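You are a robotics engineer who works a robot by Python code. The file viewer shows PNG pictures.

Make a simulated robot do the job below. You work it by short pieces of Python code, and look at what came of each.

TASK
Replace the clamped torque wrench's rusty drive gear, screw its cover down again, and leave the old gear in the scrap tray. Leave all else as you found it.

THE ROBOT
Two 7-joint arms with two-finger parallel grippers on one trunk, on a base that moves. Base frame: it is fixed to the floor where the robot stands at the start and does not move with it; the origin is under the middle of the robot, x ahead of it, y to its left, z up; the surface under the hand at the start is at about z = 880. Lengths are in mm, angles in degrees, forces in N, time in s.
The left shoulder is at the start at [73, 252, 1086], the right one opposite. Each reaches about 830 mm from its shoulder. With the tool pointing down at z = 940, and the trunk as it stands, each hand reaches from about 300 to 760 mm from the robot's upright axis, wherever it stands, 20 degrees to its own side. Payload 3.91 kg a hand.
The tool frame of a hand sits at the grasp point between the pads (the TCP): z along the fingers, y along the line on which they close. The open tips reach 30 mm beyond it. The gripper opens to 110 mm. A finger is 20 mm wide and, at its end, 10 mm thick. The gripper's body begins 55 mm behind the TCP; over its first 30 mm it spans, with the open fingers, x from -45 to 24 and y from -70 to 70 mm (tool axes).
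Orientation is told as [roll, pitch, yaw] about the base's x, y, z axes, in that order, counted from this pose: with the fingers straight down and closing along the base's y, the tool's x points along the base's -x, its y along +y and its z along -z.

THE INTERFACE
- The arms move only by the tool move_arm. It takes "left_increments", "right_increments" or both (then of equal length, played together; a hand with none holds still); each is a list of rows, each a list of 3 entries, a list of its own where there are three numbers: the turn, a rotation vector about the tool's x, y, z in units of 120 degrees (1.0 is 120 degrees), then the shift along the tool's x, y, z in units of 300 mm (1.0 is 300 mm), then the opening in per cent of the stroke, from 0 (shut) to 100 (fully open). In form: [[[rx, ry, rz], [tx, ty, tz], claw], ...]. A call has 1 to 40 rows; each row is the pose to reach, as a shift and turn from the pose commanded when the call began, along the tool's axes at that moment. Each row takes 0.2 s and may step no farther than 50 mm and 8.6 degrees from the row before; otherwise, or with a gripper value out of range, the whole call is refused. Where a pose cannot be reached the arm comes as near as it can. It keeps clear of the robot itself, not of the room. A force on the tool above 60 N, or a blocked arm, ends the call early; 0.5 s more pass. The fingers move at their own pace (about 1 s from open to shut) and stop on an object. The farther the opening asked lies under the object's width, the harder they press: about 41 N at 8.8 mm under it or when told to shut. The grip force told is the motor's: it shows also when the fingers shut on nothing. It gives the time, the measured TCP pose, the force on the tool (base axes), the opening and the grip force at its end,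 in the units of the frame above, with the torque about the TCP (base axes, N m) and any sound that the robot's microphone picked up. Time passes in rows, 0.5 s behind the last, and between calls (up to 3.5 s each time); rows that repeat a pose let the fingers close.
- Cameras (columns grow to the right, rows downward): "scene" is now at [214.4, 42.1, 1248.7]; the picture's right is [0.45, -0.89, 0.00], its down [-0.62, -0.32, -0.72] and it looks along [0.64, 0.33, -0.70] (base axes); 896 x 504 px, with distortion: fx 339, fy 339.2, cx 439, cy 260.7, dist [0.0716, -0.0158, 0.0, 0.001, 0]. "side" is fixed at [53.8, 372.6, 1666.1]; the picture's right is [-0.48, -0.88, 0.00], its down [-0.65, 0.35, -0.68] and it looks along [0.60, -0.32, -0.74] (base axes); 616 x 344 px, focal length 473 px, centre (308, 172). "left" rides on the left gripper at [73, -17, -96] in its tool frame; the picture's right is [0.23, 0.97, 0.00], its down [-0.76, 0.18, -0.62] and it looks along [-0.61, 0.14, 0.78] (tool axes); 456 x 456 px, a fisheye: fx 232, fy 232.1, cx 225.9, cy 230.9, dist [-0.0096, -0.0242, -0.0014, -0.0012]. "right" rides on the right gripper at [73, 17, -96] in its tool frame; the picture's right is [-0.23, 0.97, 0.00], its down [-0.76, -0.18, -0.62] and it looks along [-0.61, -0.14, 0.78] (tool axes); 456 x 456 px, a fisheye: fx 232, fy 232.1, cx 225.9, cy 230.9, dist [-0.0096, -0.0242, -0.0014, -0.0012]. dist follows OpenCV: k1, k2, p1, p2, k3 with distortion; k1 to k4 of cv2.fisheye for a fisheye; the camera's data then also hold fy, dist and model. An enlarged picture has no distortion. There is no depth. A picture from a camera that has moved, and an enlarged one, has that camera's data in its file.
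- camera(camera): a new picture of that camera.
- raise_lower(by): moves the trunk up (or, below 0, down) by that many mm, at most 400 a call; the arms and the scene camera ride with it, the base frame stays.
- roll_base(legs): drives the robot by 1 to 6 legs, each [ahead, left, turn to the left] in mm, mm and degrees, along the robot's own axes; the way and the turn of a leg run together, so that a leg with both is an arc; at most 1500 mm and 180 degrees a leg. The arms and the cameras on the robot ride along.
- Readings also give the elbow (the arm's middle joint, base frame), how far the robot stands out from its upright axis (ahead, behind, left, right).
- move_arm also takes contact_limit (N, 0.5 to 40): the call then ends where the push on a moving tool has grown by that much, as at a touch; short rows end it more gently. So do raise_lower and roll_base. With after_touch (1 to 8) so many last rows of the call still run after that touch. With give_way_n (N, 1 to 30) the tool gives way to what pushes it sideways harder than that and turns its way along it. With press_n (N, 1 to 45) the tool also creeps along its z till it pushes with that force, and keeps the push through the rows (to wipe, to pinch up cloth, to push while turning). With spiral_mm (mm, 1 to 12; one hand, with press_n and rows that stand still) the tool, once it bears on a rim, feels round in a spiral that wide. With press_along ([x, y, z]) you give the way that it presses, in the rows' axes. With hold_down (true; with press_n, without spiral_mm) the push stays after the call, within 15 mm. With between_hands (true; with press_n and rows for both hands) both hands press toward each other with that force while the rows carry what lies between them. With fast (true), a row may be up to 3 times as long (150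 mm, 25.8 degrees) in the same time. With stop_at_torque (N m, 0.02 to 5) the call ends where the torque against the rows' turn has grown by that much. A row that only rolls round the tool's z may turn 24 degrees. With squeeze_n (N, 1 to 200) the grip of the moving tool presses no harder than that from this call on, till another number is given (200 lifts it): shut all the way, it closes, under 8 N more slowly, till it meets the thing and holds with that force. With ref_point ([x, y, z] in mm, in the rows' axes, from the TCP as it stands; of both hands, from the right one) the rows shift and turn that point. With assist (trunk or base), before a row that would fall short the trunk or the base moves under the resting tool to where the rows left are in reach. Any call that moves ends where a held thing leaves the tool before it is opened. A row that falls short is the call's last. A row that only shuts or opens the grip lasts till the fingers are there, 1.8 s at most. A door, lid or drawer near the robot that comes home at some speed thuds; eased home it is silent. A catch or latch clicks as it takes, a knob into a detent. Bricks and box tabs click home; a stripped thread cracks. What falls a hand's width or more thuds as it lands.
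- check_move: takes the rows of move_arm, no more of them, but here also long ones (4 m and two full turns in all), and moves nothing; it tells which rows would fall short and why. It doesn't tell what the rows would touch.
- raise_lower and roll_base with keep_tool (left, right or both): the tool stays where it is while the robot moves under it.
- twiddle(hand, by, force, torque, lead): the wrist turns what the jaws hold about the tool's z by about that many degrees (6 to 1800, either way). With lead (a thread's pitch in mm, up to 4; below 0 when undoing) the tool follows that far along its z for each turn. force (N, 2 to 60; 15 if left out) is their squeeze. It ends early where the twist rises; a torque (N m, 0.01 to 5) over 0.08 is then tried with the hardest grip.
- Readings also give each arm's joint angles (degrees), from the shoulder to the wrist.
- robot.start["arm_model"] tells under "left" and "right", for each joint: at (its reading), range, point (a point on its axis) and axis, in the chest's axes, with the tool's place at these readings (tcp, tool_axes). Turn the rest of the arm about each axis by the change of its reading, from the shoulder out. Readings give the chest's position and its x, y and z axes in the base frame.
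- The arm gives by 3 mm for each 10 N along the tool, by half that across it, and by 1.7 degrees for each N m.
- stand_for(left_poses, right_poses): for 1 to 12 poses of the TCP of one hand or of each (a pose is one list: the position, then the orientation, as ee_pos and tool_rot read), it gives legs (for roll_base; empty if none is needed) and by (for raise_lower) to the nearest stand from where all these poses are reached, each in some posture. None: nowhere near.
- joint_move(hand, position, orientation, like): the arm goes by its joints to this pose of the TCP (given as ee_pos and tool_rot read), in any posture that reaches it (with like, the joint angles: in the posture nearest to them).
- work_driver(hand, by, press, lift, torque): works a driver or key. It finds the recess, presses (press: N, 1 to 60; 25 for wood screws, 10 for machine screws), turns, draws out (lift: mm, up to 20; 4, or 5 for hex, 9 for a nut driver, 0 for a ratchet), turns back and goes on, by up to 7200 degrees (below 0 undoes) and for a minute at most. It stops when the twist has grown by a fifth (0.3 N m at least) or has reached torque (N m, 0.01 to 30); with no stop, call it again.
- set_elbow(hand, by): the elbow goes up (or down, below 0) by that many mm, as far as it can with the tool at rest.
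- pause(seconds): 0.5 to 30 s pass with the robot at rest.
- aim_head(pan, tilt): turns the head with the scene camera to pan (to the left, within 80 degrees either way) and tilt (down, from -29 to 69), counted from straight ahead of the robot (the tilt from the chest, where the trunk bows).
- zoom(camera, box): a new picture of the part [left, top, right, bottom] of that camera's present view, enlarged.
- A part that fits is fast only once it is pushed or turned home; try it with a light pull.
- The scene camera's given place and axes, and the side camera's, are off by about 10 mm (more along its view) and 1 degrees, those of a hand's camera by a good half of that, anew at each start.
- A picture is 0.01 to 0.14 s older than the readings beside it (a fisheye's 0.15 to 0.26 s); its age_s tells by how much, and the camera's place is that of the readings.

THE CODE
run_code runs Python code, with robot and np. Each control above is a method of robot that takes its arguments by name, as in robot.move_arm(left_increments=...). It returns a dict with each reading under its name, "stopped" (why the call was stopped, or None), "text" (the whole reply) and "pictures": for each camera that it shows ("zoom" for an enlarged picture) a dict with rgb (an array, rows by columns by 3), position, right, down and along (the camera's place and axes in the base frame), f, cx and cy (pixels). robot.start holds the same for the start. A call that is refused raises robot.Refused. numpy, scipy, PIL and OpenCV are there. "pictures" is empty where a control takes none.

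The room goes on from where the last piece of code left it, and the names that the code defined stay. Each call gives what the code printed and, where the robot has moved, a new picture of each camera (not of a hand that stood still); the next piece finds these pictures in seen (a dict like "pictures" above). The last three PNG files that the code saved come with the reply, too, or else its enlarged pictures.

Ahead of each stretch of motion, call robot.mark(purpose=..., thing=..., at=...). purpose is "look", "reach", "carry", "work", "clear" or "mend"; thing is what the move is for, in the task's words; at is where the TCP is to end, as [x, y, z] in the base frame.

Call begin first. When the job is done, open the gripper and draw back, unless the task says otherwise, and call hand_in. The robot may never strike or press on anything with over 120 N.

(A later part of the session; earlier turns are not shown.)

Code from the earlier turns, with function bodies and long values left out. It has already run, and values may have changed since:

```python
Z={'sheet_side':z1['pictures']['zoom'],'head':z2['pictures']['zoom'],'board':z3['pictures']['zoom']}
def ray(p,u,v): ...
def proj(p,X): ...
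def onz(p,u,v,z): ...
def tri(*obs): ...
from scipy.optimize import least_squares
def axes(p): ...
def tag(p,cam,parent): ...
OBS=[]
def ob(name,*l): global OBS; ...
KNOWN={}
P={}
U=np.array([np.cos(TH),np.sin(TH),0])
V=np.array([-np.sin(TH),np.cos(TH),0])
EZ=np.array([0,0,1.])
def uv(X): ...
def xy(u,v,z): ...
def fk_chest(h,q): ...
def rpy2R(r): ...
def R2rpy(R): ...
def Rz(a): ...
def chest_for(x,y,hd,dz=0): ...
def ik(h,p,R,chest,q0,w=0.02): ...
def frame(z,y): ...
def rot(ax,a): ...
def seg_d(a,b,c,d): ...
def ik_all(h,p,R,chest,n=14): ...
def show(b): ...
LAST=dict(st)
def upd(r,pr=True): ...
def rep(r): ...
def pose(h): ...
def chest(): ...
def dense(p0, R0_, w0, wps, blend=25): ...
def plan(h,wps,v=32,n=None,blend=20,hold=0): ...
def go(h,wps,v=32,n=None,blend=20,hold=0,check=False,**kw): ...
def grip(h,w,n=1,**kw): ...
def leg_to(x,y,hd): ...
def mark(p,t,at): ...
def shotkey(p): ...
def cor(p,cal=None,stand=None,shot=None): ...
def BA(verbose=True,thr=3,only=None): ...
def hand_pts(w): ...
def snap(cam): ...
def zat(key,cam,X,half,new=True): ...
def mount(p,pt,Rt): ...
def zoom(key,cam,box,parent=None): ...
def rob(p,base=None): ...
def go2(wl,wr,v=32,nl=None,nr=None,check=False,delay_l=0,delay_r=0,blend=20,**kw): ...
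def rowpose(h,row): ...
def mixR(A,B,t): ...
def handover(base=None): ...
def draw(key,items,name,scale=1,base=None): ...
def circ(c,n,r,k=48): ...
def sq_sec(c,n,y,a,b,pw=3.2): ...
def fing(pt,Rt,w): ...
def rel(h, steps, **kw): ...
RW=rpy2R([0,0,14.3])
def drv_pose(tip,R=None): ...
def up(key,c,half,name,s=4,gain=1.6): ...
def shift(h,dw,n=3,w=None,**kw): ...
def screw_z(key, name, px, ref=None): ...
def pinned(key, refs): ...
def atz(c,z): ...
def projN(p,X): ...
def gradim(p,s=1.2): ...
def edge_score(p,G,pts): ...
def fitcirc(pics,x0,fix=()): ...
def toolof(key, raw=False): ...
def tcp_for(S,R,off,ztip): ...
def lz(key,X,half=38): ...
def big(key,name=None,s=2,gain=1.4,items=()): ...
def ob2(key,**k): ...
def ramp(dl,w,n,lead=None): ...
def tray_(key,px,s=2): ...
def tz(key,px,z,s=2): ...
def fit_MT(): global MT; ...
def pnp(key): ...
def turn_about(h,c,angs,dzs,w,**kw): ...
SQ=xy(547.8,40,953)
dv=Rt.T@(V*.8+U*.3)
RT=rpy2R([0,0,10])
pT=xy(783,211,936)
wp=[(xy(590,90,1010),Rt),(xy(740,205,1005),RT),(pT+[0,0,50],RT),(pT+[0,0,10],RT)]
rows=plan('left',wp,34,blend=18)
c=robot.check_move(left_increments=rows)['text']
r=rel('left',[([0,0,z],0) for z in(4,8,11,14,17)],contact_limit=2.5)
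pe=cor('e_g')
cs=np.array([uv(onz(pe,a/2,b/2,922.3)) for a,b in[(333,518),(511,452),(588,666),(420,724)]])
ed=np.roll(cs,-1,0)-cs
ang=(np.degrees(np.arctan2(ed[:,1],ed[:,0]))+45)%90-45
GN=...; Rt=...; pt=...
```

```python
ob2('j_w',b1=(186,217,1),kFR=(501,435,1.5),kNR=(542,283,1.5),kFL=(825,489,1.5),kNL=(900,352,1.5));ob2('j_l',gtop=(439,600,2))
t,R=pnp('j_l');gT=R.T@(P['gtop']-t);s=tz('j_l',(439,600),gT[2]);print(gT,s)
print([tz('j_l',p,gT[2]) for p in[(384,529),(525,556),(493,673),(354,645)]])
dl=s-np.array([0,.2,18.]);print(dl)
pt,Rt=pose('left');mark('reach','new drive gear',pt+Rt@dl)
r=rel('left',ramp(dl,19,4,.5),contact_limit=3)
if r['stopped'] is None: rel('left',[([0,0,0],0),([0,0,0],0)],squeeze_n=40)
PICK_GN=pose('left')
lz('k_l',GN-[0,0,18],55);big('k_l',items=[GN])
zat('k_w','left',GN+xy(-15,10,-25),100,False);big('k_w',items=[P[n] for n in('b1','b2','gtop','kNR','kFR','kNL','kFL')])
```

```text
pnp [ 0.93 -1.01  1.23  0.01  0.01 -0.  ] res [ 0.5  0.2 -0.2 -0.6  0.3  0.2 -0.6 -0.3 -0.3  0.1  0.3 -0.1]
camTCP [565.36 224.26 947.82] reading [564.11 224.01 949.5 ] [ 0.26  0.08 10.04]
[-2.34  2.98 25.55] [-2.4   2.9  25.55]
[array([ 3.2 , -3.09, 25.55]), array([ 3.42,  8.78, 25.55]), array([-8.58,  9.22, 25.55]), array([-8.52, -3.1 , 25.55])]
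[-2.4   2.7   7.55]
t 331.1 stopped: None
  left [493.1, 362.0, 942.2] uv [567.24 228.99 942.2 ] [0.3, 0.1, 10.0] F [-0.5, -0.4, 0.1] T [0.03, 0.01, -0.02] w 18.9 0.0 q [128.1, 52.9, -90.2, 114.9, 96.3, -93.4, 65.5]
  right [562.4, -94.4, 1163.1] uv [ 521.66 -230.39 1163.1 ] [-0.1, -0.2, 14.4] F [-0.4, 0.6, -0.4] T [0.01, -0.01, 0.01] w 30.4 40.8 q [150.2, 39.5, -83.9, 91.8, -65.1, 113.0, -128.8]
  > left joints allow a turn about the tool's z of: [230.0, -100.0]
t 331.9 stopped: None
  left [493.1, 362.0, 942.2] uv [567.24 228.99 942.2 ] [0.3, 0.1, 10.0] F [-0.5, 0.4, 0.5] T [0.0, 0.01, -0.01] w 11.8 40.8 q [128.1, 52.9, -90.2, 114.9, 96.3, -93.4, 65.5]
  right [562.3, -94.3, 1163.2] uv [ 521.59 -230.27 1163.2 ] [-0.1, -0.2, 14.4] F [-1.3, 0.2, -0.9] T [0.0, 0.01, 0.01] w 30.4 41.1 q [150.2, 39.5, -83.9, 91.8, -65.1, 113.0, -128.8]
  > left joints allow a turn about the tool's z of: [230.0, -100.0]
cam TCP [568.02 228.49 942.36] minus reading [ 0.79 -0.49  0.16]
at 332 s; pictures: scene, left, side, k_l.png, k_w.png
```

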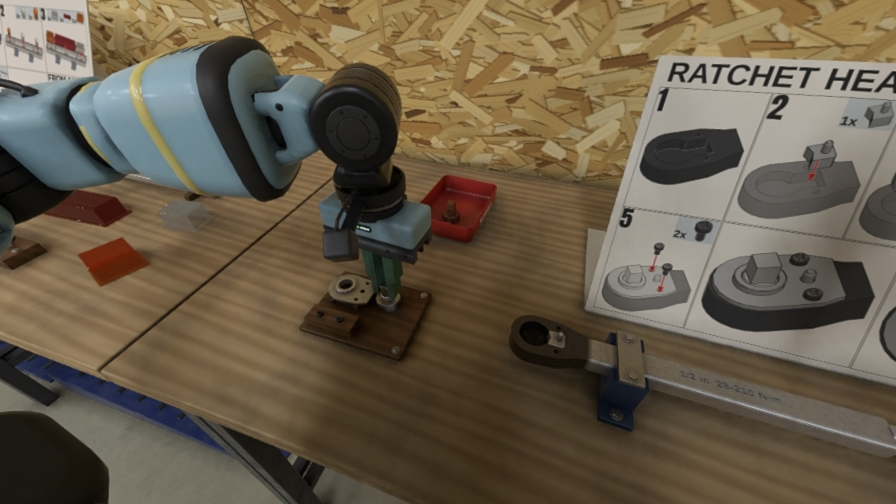

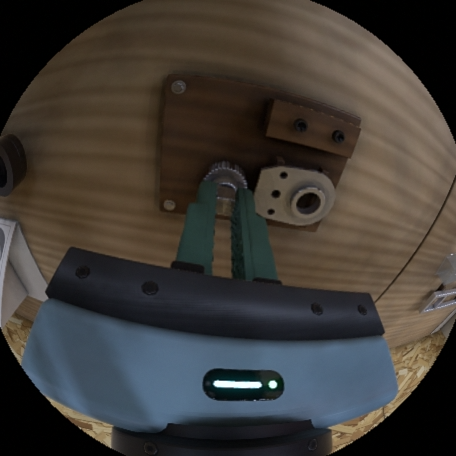

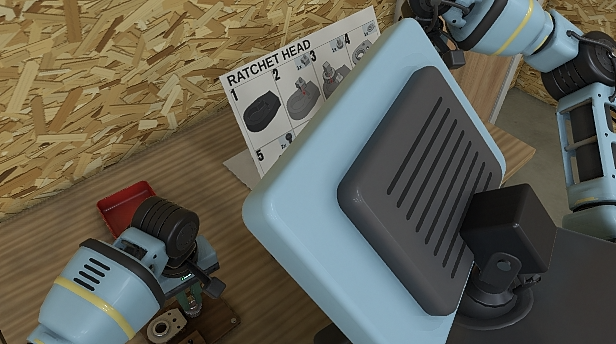

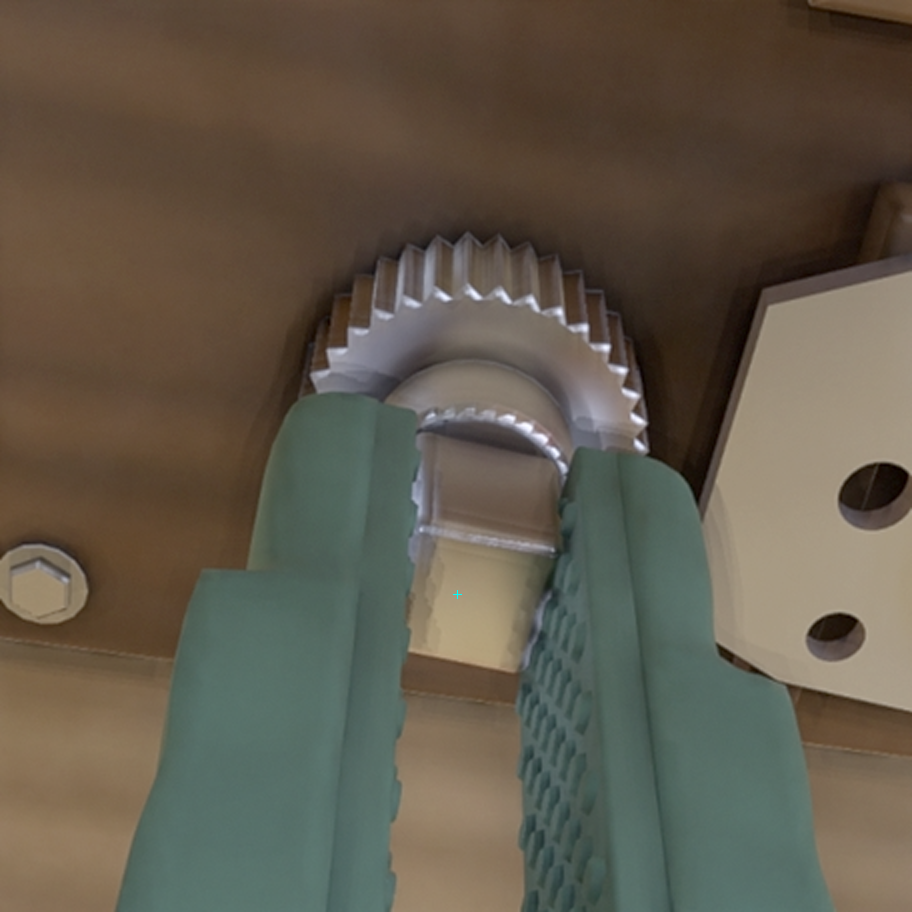

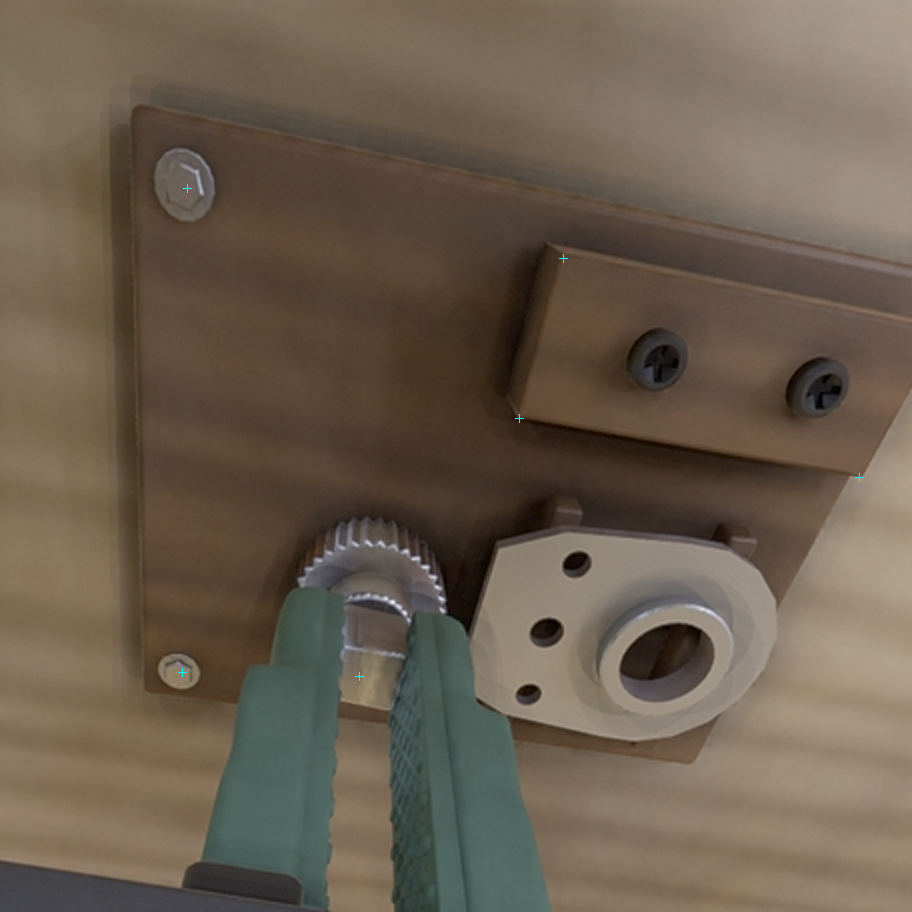

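```python
ob2('k_w',b1=(183,186,1),b2=(177,672,1),kFR=(518,416,1.5),kNR=(562,255,1.5),kFL=(861,476,1.5))
t,R=pnp('k_w');gz=(R.T@(P['gtop']-t))[2];gT=tz('k_l',(473,602),gz);print('gear top in tool',gT)
# body holes and pocket
ob('tN',('i_s',433.5,301,1.5),('e_s',432,300,1.5),('h_s',433.5,301,1.5));ob('tF',('i_s',449,161.5,1.5),('e_s',447.5,161,1.5),('h_s',449,161.5,1.5))
for k,a,b in[('i_s',(860,206),(876,433)),('e_s',(858.5,205),(874,431.5)),('h_s',(860,205.5),(876,432.5))]: ob('c1F',(k,*a,2));ob('c1N',(k,*b,2))
ob2('f_l',tN=(306,267,1.5));ob2('g_l',tN=(288,262,1.5),tF=(239,574,2.5));ob2('h_l',tN=(314,261,1.5),tF=(266,549,1.5))
OBS=[o for o in OBS if not(o[0]=='pin' and o[1] in('g_l','f_l'))]
BA(only=['tN','tF','gtop','pin','sN','sF','c1N','c1F']);fit_MT()
t,R=toolof('k_w');gz=(R.T@(P['gtop']-t))[2];gT=tz('k_l',(473,602),gz);print('gear top in tool',gT)
zb=(P['tN'][2]+P['tF'][2])/2
pk=fitcirc([cor(k) for k in('i_s','f_l','h_l','g_l')],[548.3,39.8,zb,16.8],fix=(2,));print('pocket',pk)
big('i_s',s=1,items=[circ(xy(*pk[:3]),EZ,pk[3])]);big('f_l',items=[circ(xy(*pk[:3]),EZ,pk[3])])
```

```text
pnp [ 0.51 -0.02  0.73 -0.    0.01  0.  ] res [ 0.1 -0.5  0.9  0.3 -0.1  0.2 -0.2  0.2 -0.5  0. ]
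camTCP [568.37 229.09 941.78] reading [567.24 228.99 942.2 ] [ 0.26  0.19 10.19]
gear top in tool [ 0.05  0.29 19.48]
scene [ 3.68 -3.46 12.96  1.98 -0.11  0.53] [1.08 1.17 0.94 0.15 0.13 0.11]
side [-4.91 -1.19  0.98  0.4   0.19 -1.03] [2.69 2.94 2.71 0.18 0.16 0.16]
left [ 0.33  0.65 -5.09 -0.34  0.19 -0.3 ] [0.55 0.88 0.72 0.14 0.11 0.1 ]
right [ 0.05  2.1  -5.51  0.02 -0.25  0.95] [0.99 1.16 1.11 0.2  0.16 0.14]
stand A [-1.49  0.1  -0.23  0.02  0.01 -0.05] [1.02 1.03 0.75 0.08 0.08 0.11]
stand B [-0.19  0.48  0.18 -0.02  0.01 -0.05] [0.81 0.81 0.66 0.08 0.09 0.1 ]
shots rms [0.44 0.64 0.51 0.02 0.01 0.02]
c1F [566.61  91.09 936.58] uv [571.55 -51.69 936.58] [0.91 0.78 1.14]
c1N [521.95  79.7  936.51] uv [525.46 -51.69 936.51] [0.85 0.76 1.09]
gtop [494.05 360.62 922.77] uv [567.82 227.41 922.77] [0.97 0.88 1.19]
pin [527.72 150.37 939.43] uv [548.51  15.36 939.43] [0.84 0.79 1.07]
sF [542.78 154.97 936.23] uv [564.24  16.11 936.23] [0.87 0.81 1.12]
sN [512.59 147.33 936.05] uv [533.1   16.15 936.05] [0.85 0.79 1.08]
tF [544.22 155.36 927.46] uv [565.73  16.12 927.46] [1.87 0.84 2.39]
tN [512.58 147.6  929.04] uv [533.15  16.42 929.04] [1.07 0.81 1.54]
rms 0.41133846880015634
MT [ 73.34 -16.66 -95.8 ] gaps [1.75 2.2  1.74]
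gear top in tool [ 0.15  0.26 19.31]
pocket [549.41  40.26 928.25  16.47]
at 332 s; pictures: i_s.png, f_l.png
```

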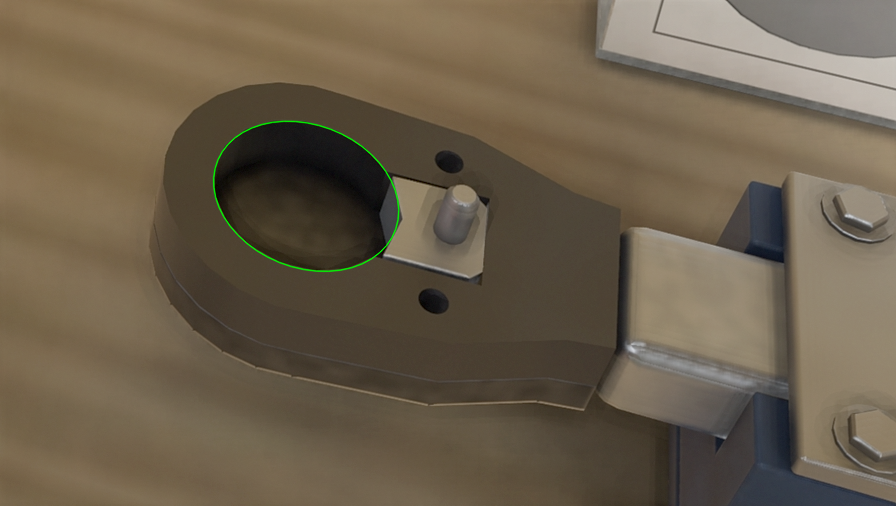

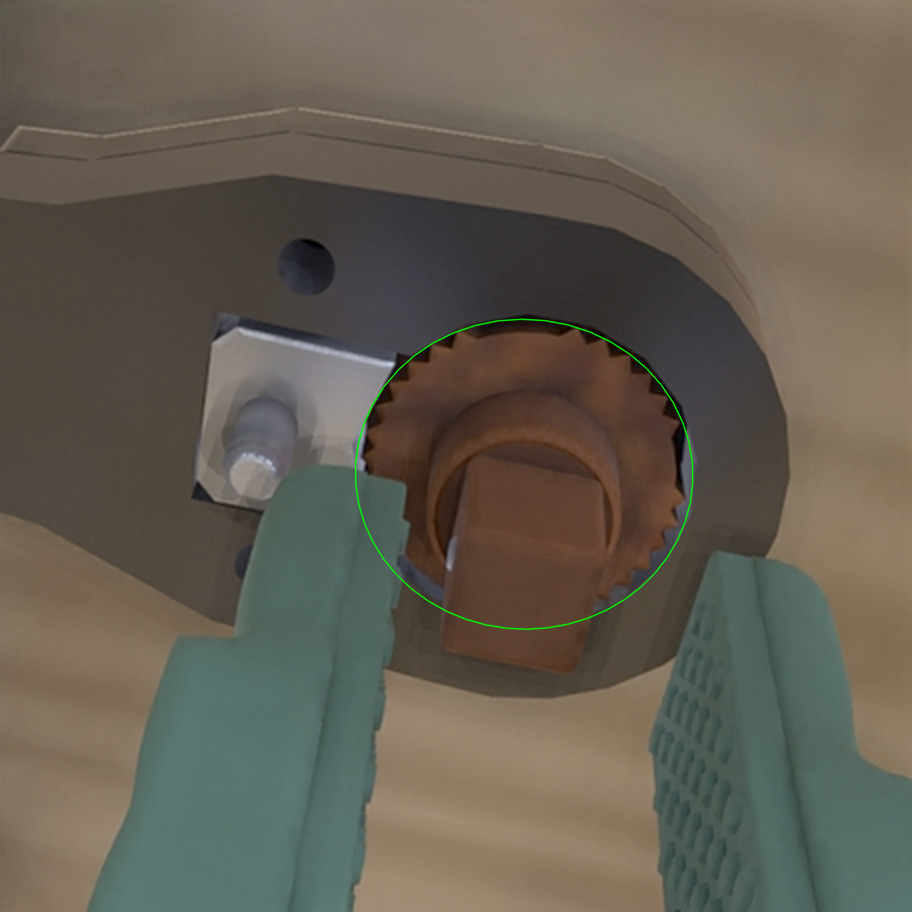

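```python
ZB=929.4
pk=fitcirc([cor(k) for k in('i_s','f_l','h_l','g_l')],[548.6,40.2,ZB,16.5],fix=(2,));print('pocket',pk)
KNOWN['tN']=(atz(xy(533.0,16.3,0),ZB),np.array([5,5,.2]));KNOWN['tF']=(atz(xy(564.3,16.2,0),ZB),np.array([5,5,.2]))
for n in('tN','tF'):
    pts=np.array([onz(cor(o[1]),o[2],o[3],ZB) for o in OBS if o[0]==n]);P[n]=pts.mean(0);print(n,uv(P[n]),pts.std(0))
POCK=xy(pk[0],pk[1]+.2,ZB)
pt,Rt=pose('left');pI=POCK+[0,0,5+55.6]-xy(1.3,0,.3)
mark('carry','new drive gear',pI-[0,0,17])
go('left',[(pt+[0,0,62],Rt),(xy(553,110,1018),RW),(pI+[0,0,26],RW),(pI,RW)],v=32,blend=16)
lz('l_l',SQ-[0,0,14]-V*6,55);big('l_l',items=[P['tN'],P['tF'],circ(xy(*pk[:3]),EZ,pk[3])])
zat('l_c','left',(P['c1N']+P['c1F']+P['c1foot'])/3,55,False);big('l_c',items=[P['c1N'],P['c1F'],P['c1foot']])
zat('l_s','scene',P['sN']+[0,0,8],42);big('l_s',s=1)
```

```text
pocket [548.64  40.28 929.4   16.34]
tN [532.95  16.47 929.4 ] [0.15 0.08 0.  ]
tF [564.29  16.39 929.4 ] [0.25 0.1  0.  ]
t 334.5 stopped: None
  left [522.5, 174.1, 991.4] uv [549.31  39.65 991.4 ] [-0.1, -0.2, 14.4] F [-0.5, 0.8, -0.3] T [0.01, 0.02, -0.02] w 11.8 41.0 q [133.9, 22.2, -88.2, 100.8, 102.7, -94.0, 87.0]
  right [562.2, -94.4, 1163.3] uv [ 521.46 -230.34 1163.3 ] [-0.1, -0.2, 14.4] F [-0.9, -0.4, -1.0] T [0.0, -0.02, 0.01] w 30.4 41.3 q [150.7, 39.3, -83.7, 91.5, -64.9, 113.4, -128.8]
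  > left joints allow a turn about the tool's z of: [260.0, -100.0]
cam TCP [549.8   41.23 992.24] minus reading [0.49 1.59 0.84]
at 335 s; pictures: scene, left, side, l_l.png, l_c.png, l_s.png
```

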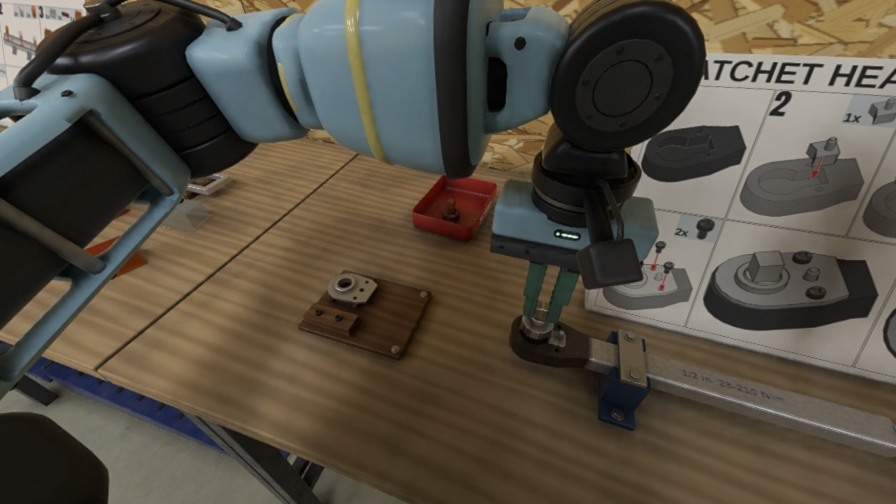

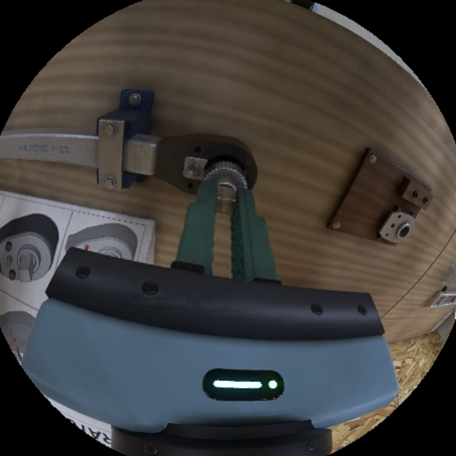

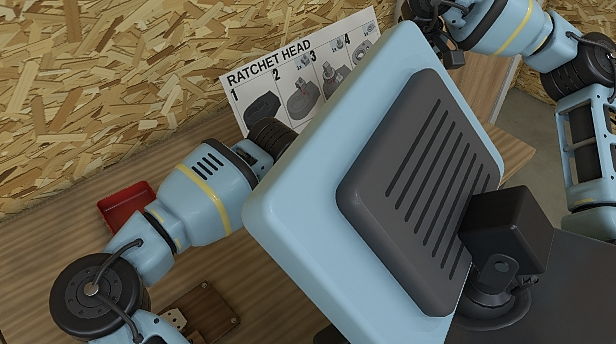

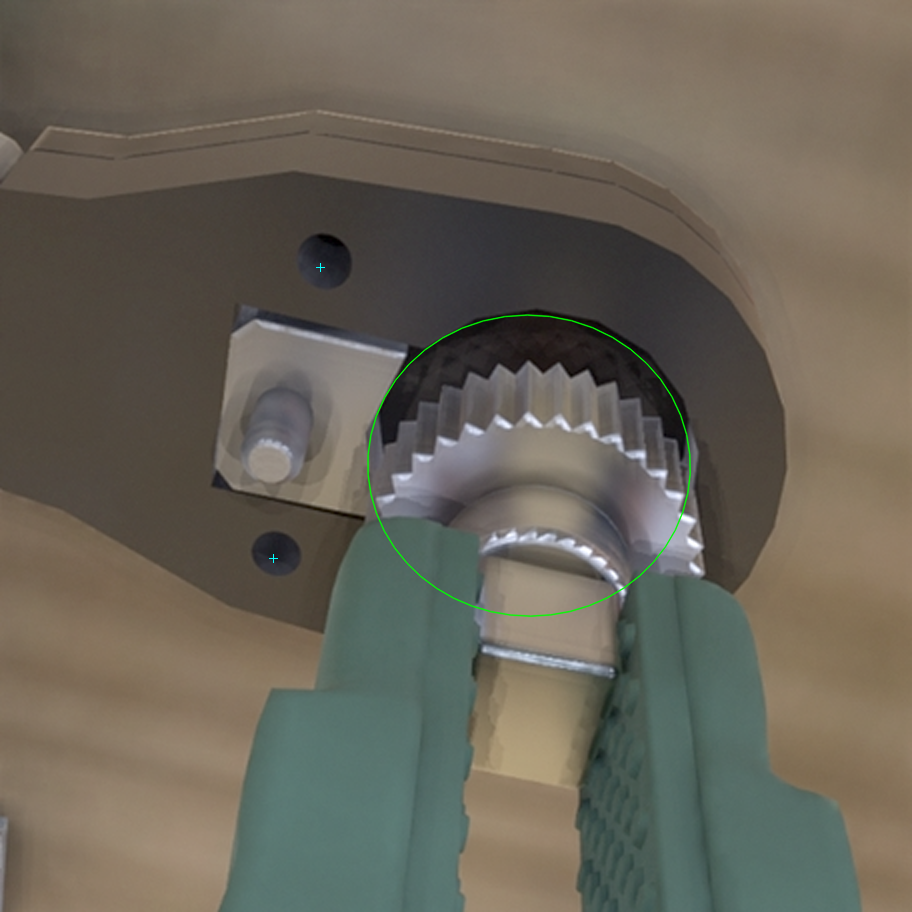

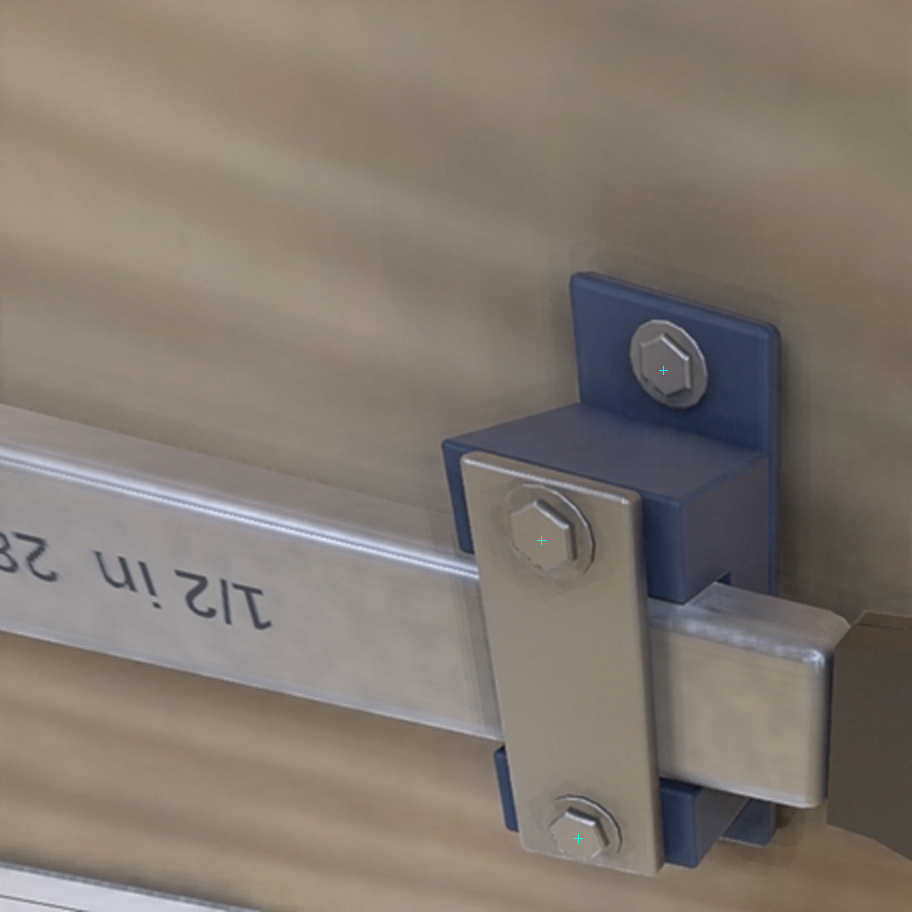

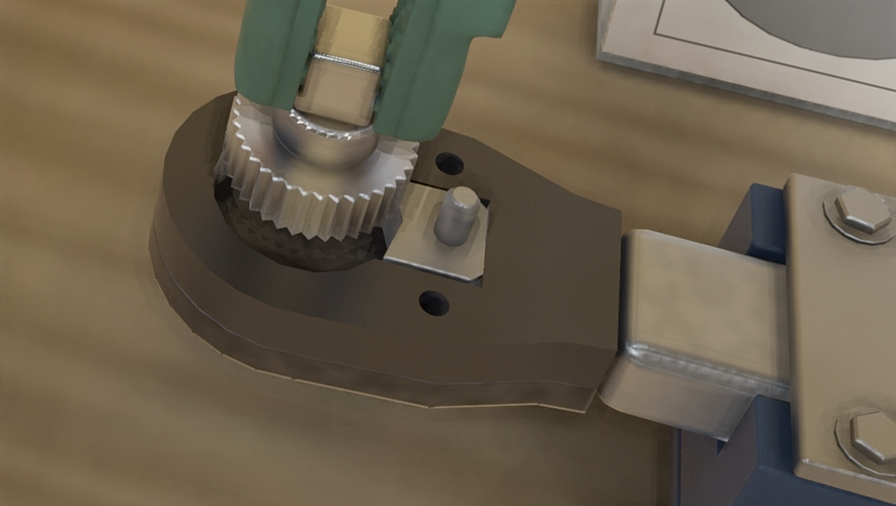

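```python
ob2('l_c',c1N=(539,535),c1F=(577,836),c1foot=(665,366));ob2('l_l',tN=(325,261,1),tF=(276,553,1))
t,R=pnp('l_l');pT_=R.T@(POCK-t)
tips=np.array([tz('l_l',p,55.6) for p in[(529,361),(499,366),(559,364),(588,372),(616,383),(641,398),(472,373),(446,386),(422,404),(662,419),(403,424)]])[:,:2]
tops=np.array([tz('l_l',p,44.6) for p in[(531,416),(501,419),(562,419),(472,427),(593,428),(621,440),(646,458),(666,478),(683,497),(696,525),(702,553),(443,442),(418,460),(398,483)]])[:,:2]
for A in(tips,tops):
    print(least_squares(lambda x:np.linalg.norm(A-x[:2],axis=1)-x[2],[0,0,15.6]).x,least_squares(lambda x:np.linalg.norm(A-x,axis=1)-15.5,[0,0]).x)
print('pocket in tool',pT_,'top',tz('l_l',(537,718),19.3))
pe=cor('e_g');A=np.array([uv(onz(pe,a/2,b/2,897.5)) for a,b in[(479,260),(438,267),(402,283),(370,306),(342,337),(321,373),(306,413),(299,456),(298,500),(304,543),(316,586),(333,625),(357,662),(383,693),(479,753),(516,762),(551,763),(584,757),(615,745),(642,727),(668,705),(688,677),(706,645),(719,611),(728,572),(730,531),(726,489)]])[:,:2]
print(least_squares(lambda x:np.linalg.norm(A-x[:2],axis=1)-x[2],[568,227,15.6]).x)
```

```text
pnp [-0.39  0.33  0.75 -0.01  0.   -0.01] res [ 0.8  0.2  0.4 -0.1 -0.4 -0.2 -0.5 -0.4 -0.   0.6]
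camTCP [550.62  41.03 991.88] reading [549.31  39.65 991.4 ] [-0.18 -0.13 14.51]
[ 0.11  0.14 15.96] [0.62 0.01]
[-0.21  0.27 15.66] [-0.02  0.28]
pocket in tool [ 2.12 -0.35 62.48] top [ 0.5   0.42 19.3 ]
[568.12 227.74  16.08]
at 335 s; pictures: none, as the robot has not moved
```

```python
dx,dy=2.0,-.6
pt,Rt=pose('left');mark('carry','new drive gear',pt+Rt@[dx,dy,19.3])
r=rel('left',[([dx,dy,z],0) for z in(1.5,3.5,5.5,7.5,10,13,16,18.5,20.5,22)],contact_limit=3)
lz('m_l',SQ-[0,0,14]-V*6,55);big('m_l',items=[P['tN'],P['tF']])
zat('m_c','left',(P['c1N']+P['c1F']+P['c1foot'])/3,55,False);big('m_c',items=[P['c1N'],P['c1F'],P['c1foot']])
zat('m_s','scene',P['sN']+[0,0,8],42);big('m_s',s=1)
```

```text
t 336.1 stopped: stopped in row 6 (left hand): the force on the tool changed by as much as was asked; the commanded pose now lies on the row's line, as far along as the tool got
  left [518.0, 174.1, 983.5] uv [544.95  40.76 983.5 ] [-0.1, -0.1, 14.4] F [0.2, -0.2, 1.0] T [0.02, 0.01, -0.01] w 11.8 40.6 q [133.2, 22.3, -88.4, 101.7, 102.1, -93.5, 87.7]
  right [562.3, -94.3, 1163.2] uv [ 521.59 -230.27 1163.2 ] [-0.1, -0.2, 14.4] F [-0.5, -0.4, -0.2] T [-0.04, 0.01, 0.0] w 30.1 41.0 q [150.7, 39.3, -83.7, 91.5, -64.9, 113.4, -128.8]
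  > left joints allow a turn about the tool's z of: [260.0, -100.0]
  > stopped in row 6 (left hand): the force on the tool changed by as much as was asked; the commanded pose now lies on the row's line, as far along as the tool got
cam TCP [546.71  40.81 983.77] minus reading [1.76 0.05 0.27]
at 336 s; pictures: scene, left, side, m_l.png, m_c.png, m_s.png
```

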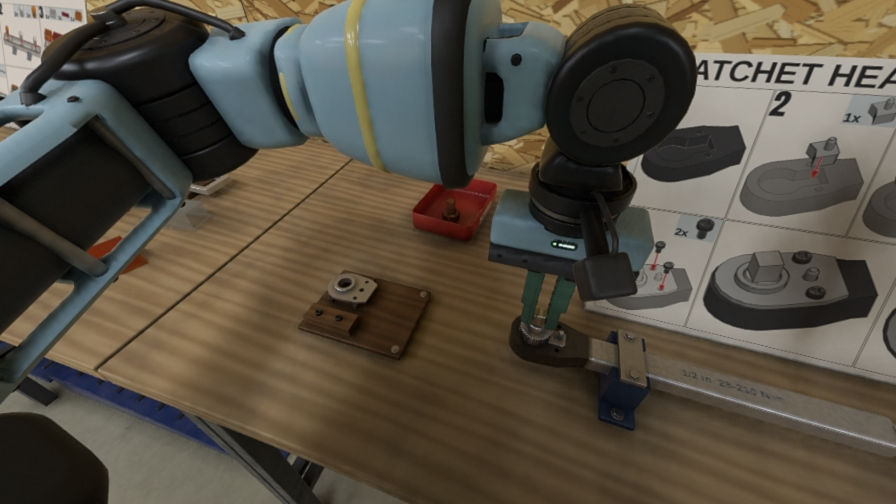

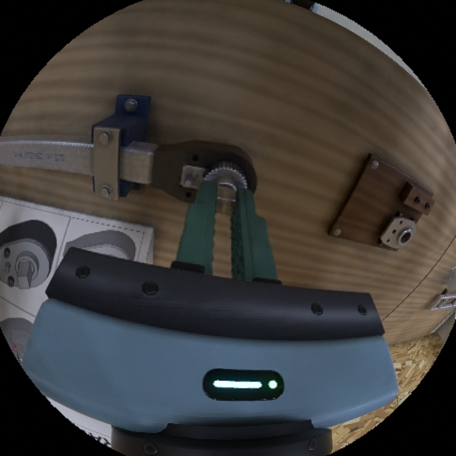

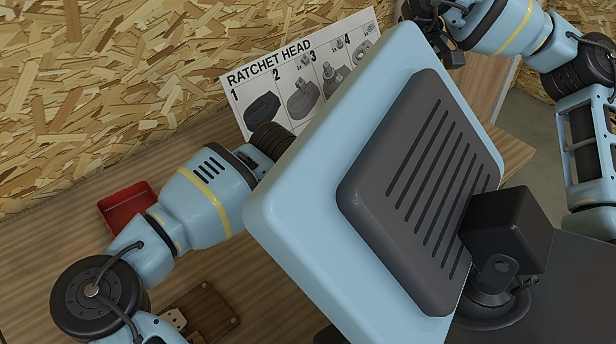

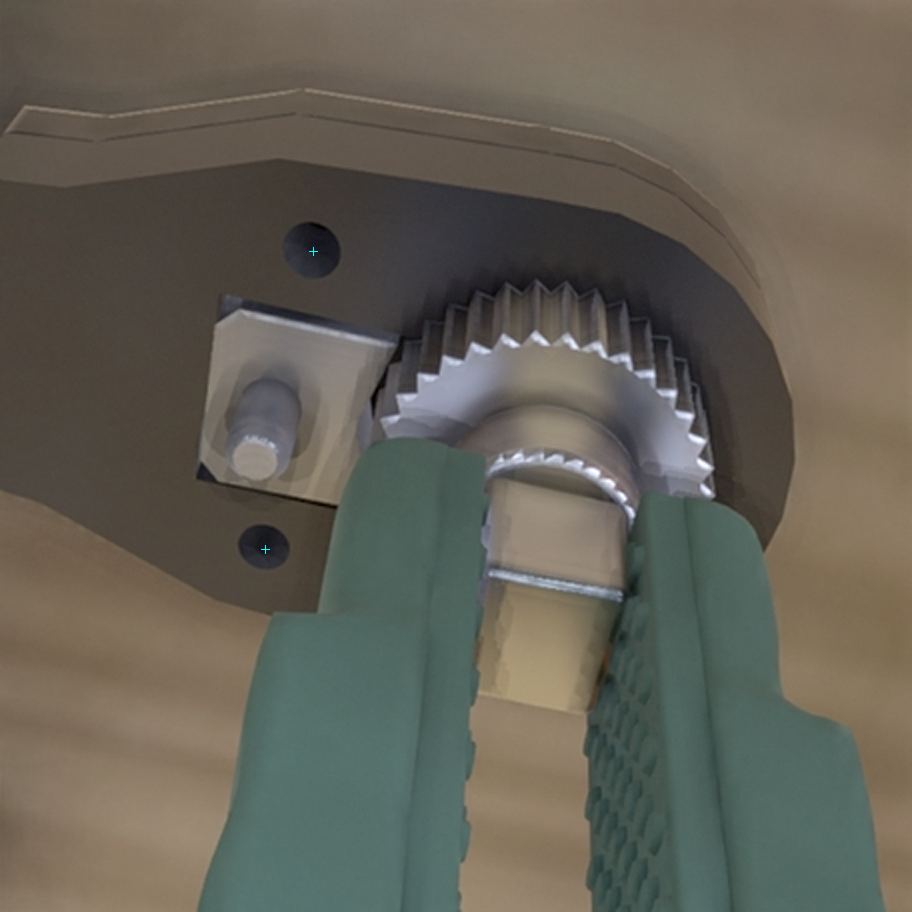

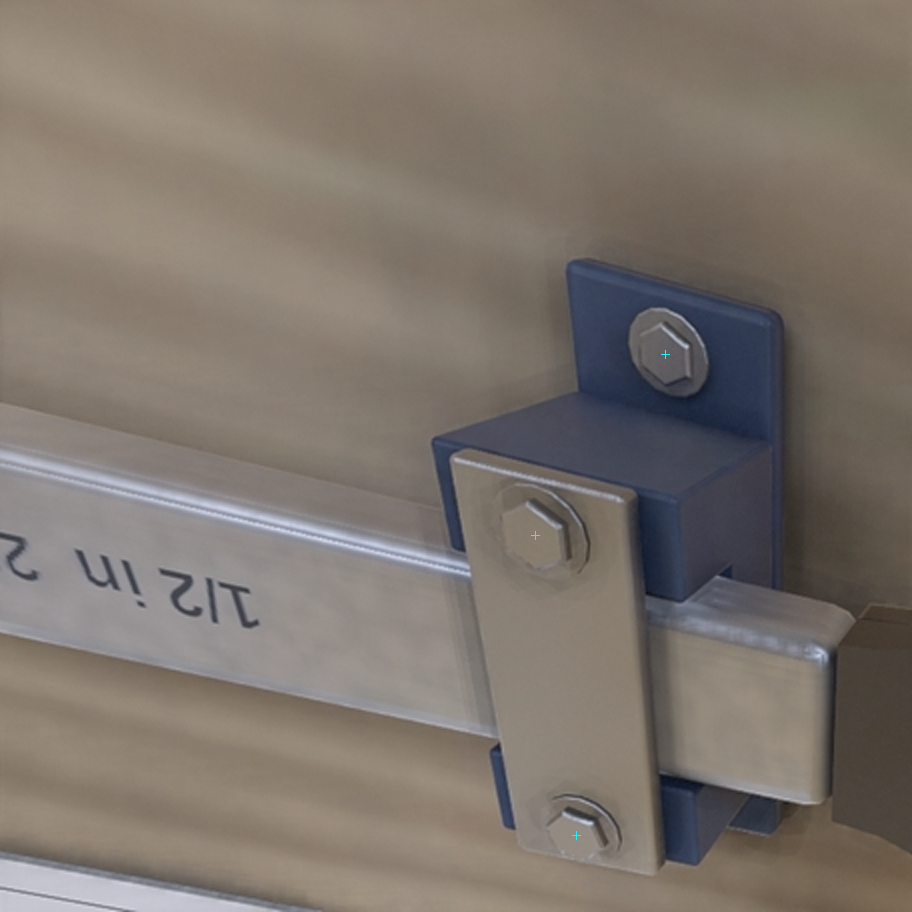

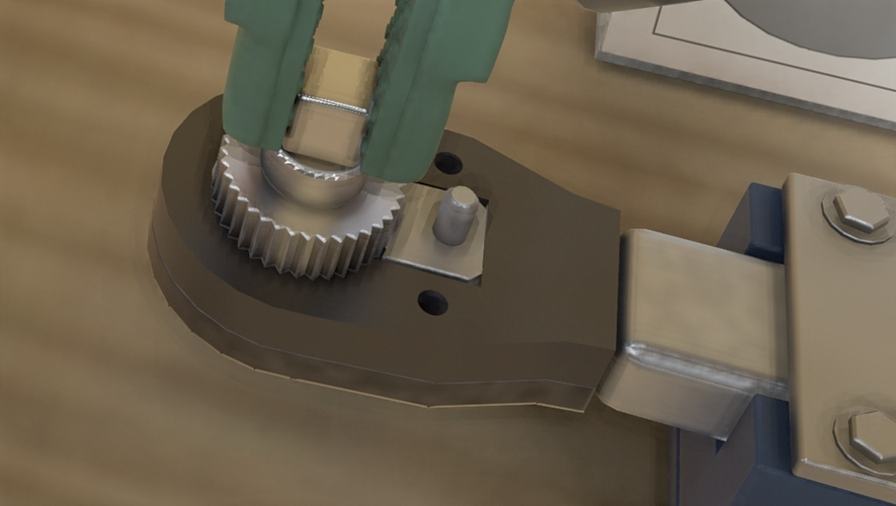

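```python
ob2('m_c',c1N=(533,534),c1F=(575,834),c1foot=(664,354));ob2('m_l',tN=(312,250,1),tF=(264,547,1))
t,R=pnp('m_l');pT_=R.T@(xy(pk[0],pk[1],ZB)-t)
pm=cor('m_l');A=np.array([uv(onz(pm,a/2-.25,b/2-.25,ZB)) for a,b in[(537,281),(506,283),(569,282),(597,288),(625,300),(651,318),(479,291),(452,305),(427,322),(672,340),(407,343)]])[:,:2]
c=least_squares(lambda x:np.linalg.norm(A-x,axis=1)-15.95,[547,41]).x;print('gear foot',c,'pocket',pk[:2],'pocket in tool',pT_)
dW=xy(pk[0]-c[0],pk[1]+.1-c[1],0);dl=R.T@dW;print(dl)
pt,Rt=pose('left');mark('carry','new drive gear',pt+Rt@[dl[0],dl[1],11.5])
r=rel('left',[([dl[0]*f,dl[1]*f,z],0) for f,z in((.3,-.7),(1,-.7),(1,0),(1,1),(1,3),(1,6),(1,9),(1,11),(1,13),(1,14.5))],contact_limit=3)
lz('n_l',SQ-[0,0,14]-V*6,55);big('n_l',items=[P['tN'],P['tF']])
zat('n_c','left',(P['c1N']+P['c1F']+P['c1foot'])/3,55,False)
zat('n_s','scene',P['sN']+[0,0,8],42);big('n_s',s=1)
```

```text
pnp [ 0.15  0.14  0.05 -0.    0.   -0.  ] res [ 0.2  0.1  0.2  0.4  0.  -0.3 -0.  -0.3 -0.2  0.3]
camTCP [546.82  41.   983.82] reading [544.95  40.76 983.5 ] [-0.2  -0.06 14.5 ]
gear foot [546.32  40.83] pocket [548.64  40.28] pocket in tool [-1.76 -0.54 54.42]
[-2.32 -0.45  0.  ]
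t 338.0 stopped: stopped in row 7 (left hand): the force on the tool changed by as much as was asked; the commanded pose now lies on the row's line, as far along as the tool got
  left [520.9, 173.6, 982.6] uv [547.64  39.56 982.6 ] [-0.1, -0.1, 14.4] F [-0.2, 0.2, -1.1] T [0.0, 0.02, -0.02] w 11.8 41.4 q [132.9, 22.2, -88.5, 101.2, 101.8, -93.5, 87.3]
  right [562.3, -94.3, 1163.2] uv [ 521.59 -230.27 1163.2 ] [-0.1, -0.2, 14.4] F [-0.3, 0.0, -1.1] T [-0.03, -0.01, -0.03] w 30.1 41.0 q [150.7, 39.3, -83.7, 91.5, -64.9, 113.4, -128.8]
  > left joints allow a turn about the tool's z of: [260.0, -100.0]
  > stopped in row 7 (left hand): the force on the tool changed by as much as was asked; the commanded pose now lies on the row's line, as far along as the tool got
cam TCP [548.98  40.64 982.5 ] minus reading [ 1.34  1.09 -0.1 ]
at 338 s; pictures: scene, side, n_l.png, n_s.png
```

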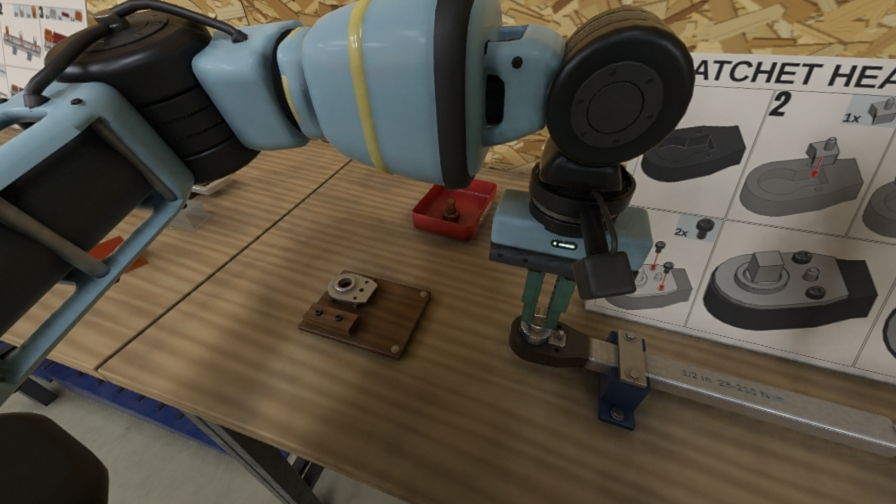

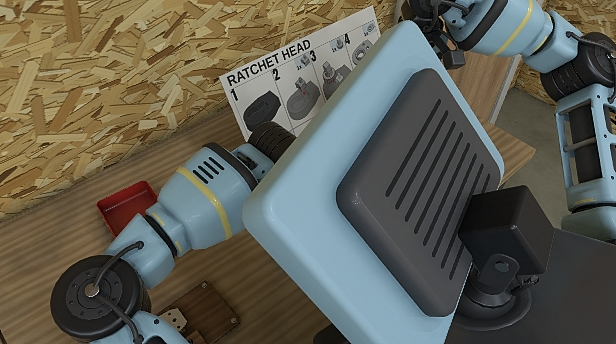

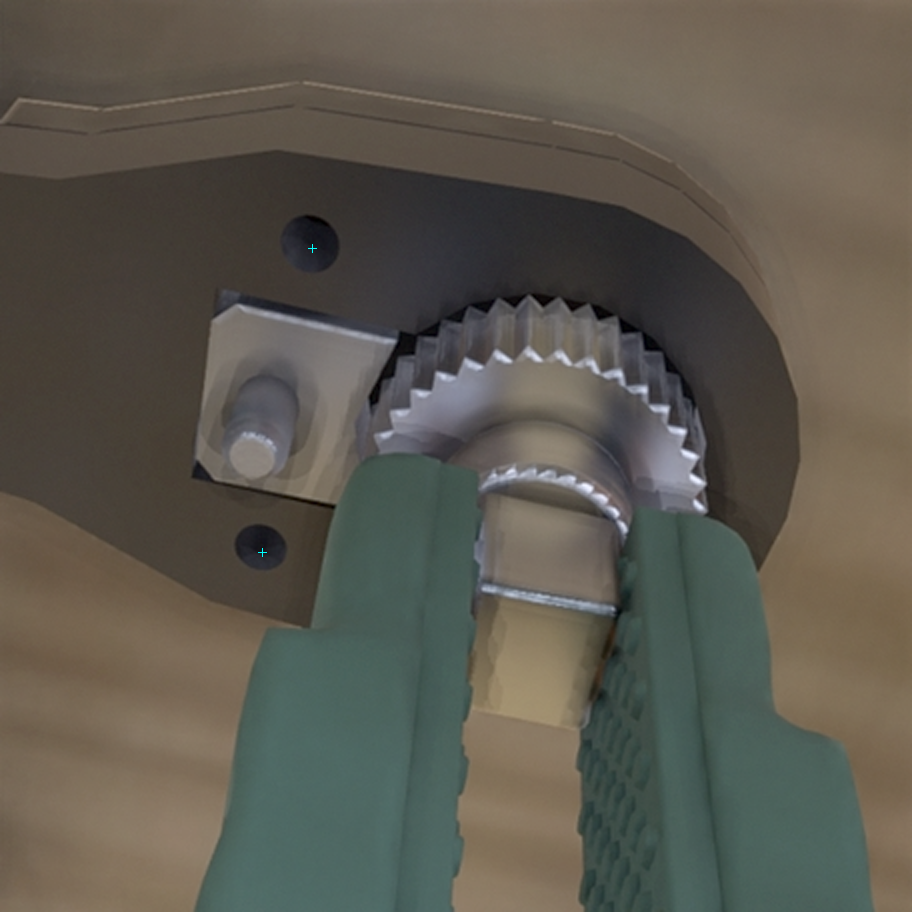

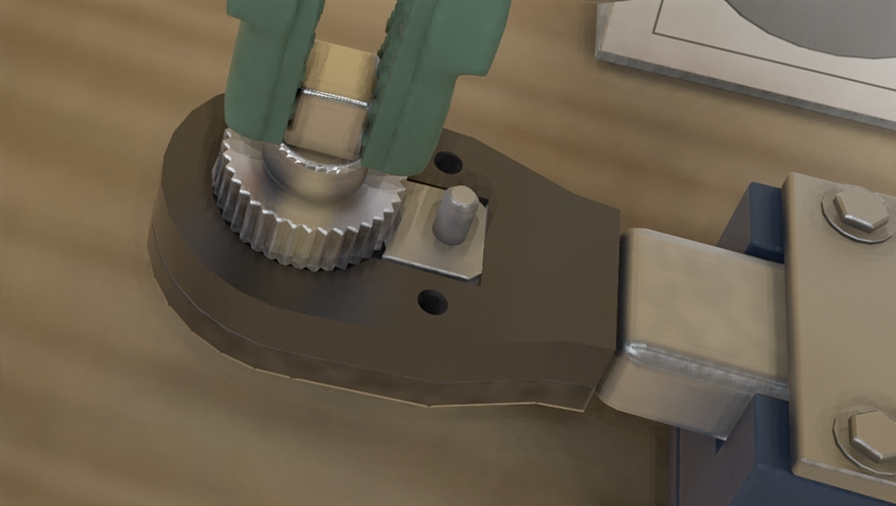

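```python
ob2('n_l',tN=(310,243.5,1),tF=(260.5,547,1));t,R=pnp('n_l')
pm=cor('n_l');A=np.array([uv(onz(pm,a/2-.25,b/2-.25,ZB)) for a,b in[(528,296),(497,299),(559,297),(588,304),(616,316),(641,333),(470,307),(443,321),(419,339),(398,360),(663,353),(680,376)]])[:,:2]
c=least_squares(lambda x:np.linalg.norm(A-x,axis=1)-15.95,[547,41]).x;print('gear foot',c,least_squares(lambda x:np.linalg.norm(A-x[:2],axis=1)-x[2],[547,41,16]).x,'pocket',pk[:2])
tops=np.array([tz('n_l',p,44.6) for p in[(528,346),(498,349),(559,349),(591,357),(620,368),(647,386),(668,405),(686,429),(697,455),(703,485),(466,359),(437,372),(412,390),(392,411),(376,436)]])[:,:2]
print(least_squares(lambda x:np.linalg.norm(tops-x[:2],axis=1)-x[2],[0,0,15.6]).x)
big('n_l',items=[circ(xy(*pk[:3]),EZ,pk[3]),circ(xy(c[0],c[1],ZB),EZ,15.95)],gain=1.9)
ps=pinned('n_s',[('tN',(433,302)),('tF',(448,162))]);Z['n_s2']=dict(Z['n_s']);Z['n_s2']['cx']=ps['cx'];Z['n_s2']['cy']=ps['cy']
up('n_s',(310,200),115,'a.png',s=4)
```

```text
pnp [ 0.18  0.44  0.01 -0.01  0.   -0.  ] res [ 0.  -0.1  0.   0.2]
camTCP [549.29  40.91 982.77] reading [547.64  39.56 982.6 ] [-0.26 -0.02 14.52]
gear foot [548.39  40.53] [548.18  40.49  15.77] pocket [548.64  40.28]
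[ 0.02 -0.02 15.86]
a.png origin 195 85 scale 4
at 338 s; pictures: n_l.png, a.png
```

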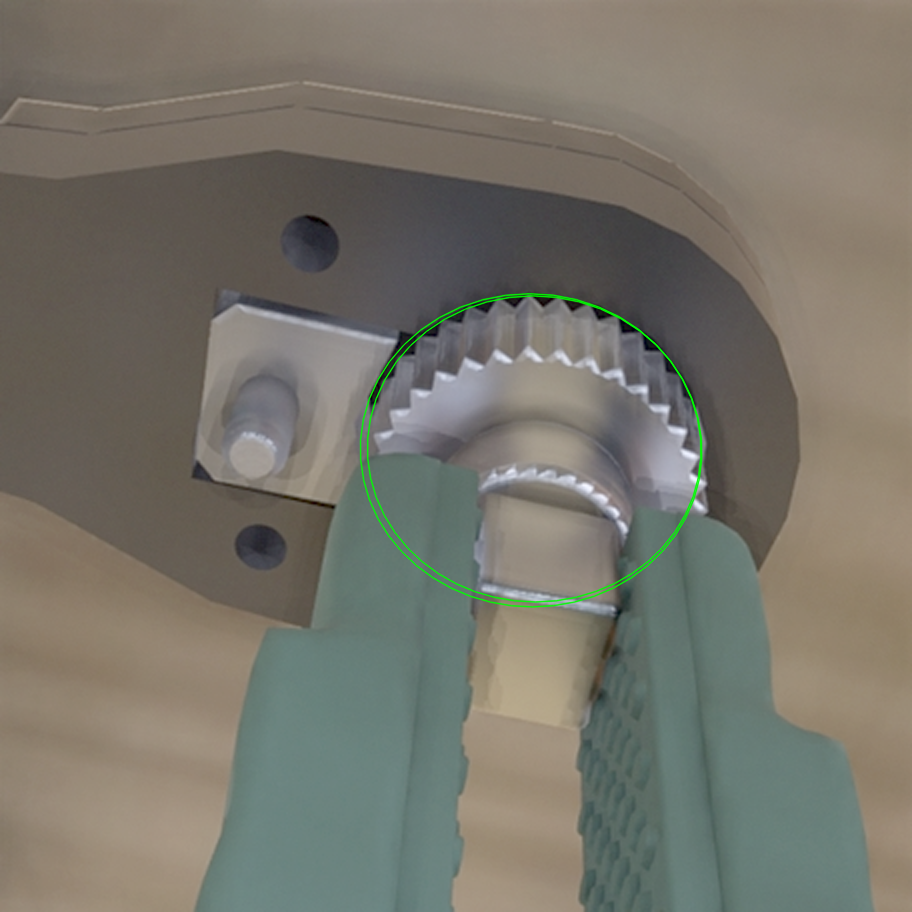

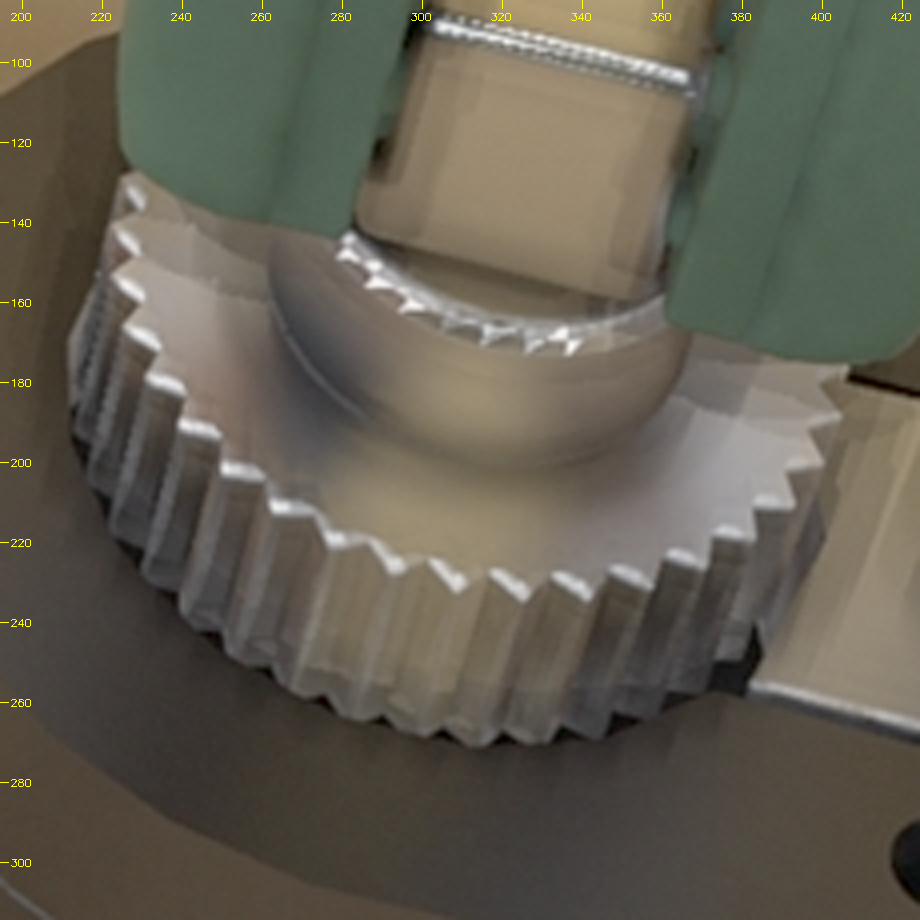

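```python
Is=pinned('i_s',[('tN',(433.5,301)),('tF',(449,161.5))]);Nl=cor('n_l')
up('i_s',(420,220),80,'a.png',s=6);up('n_l',(160,200),75,'b.png',s=6);up('f_l',(150,205),75,'c.png',s=6)
```

```text
a.png origin 340 140 scale 6
b.png origin 85 125 scale 6
c.png origin 75 130 scale 6
at 338 s; pictures: a.png, b.png, c.png
```

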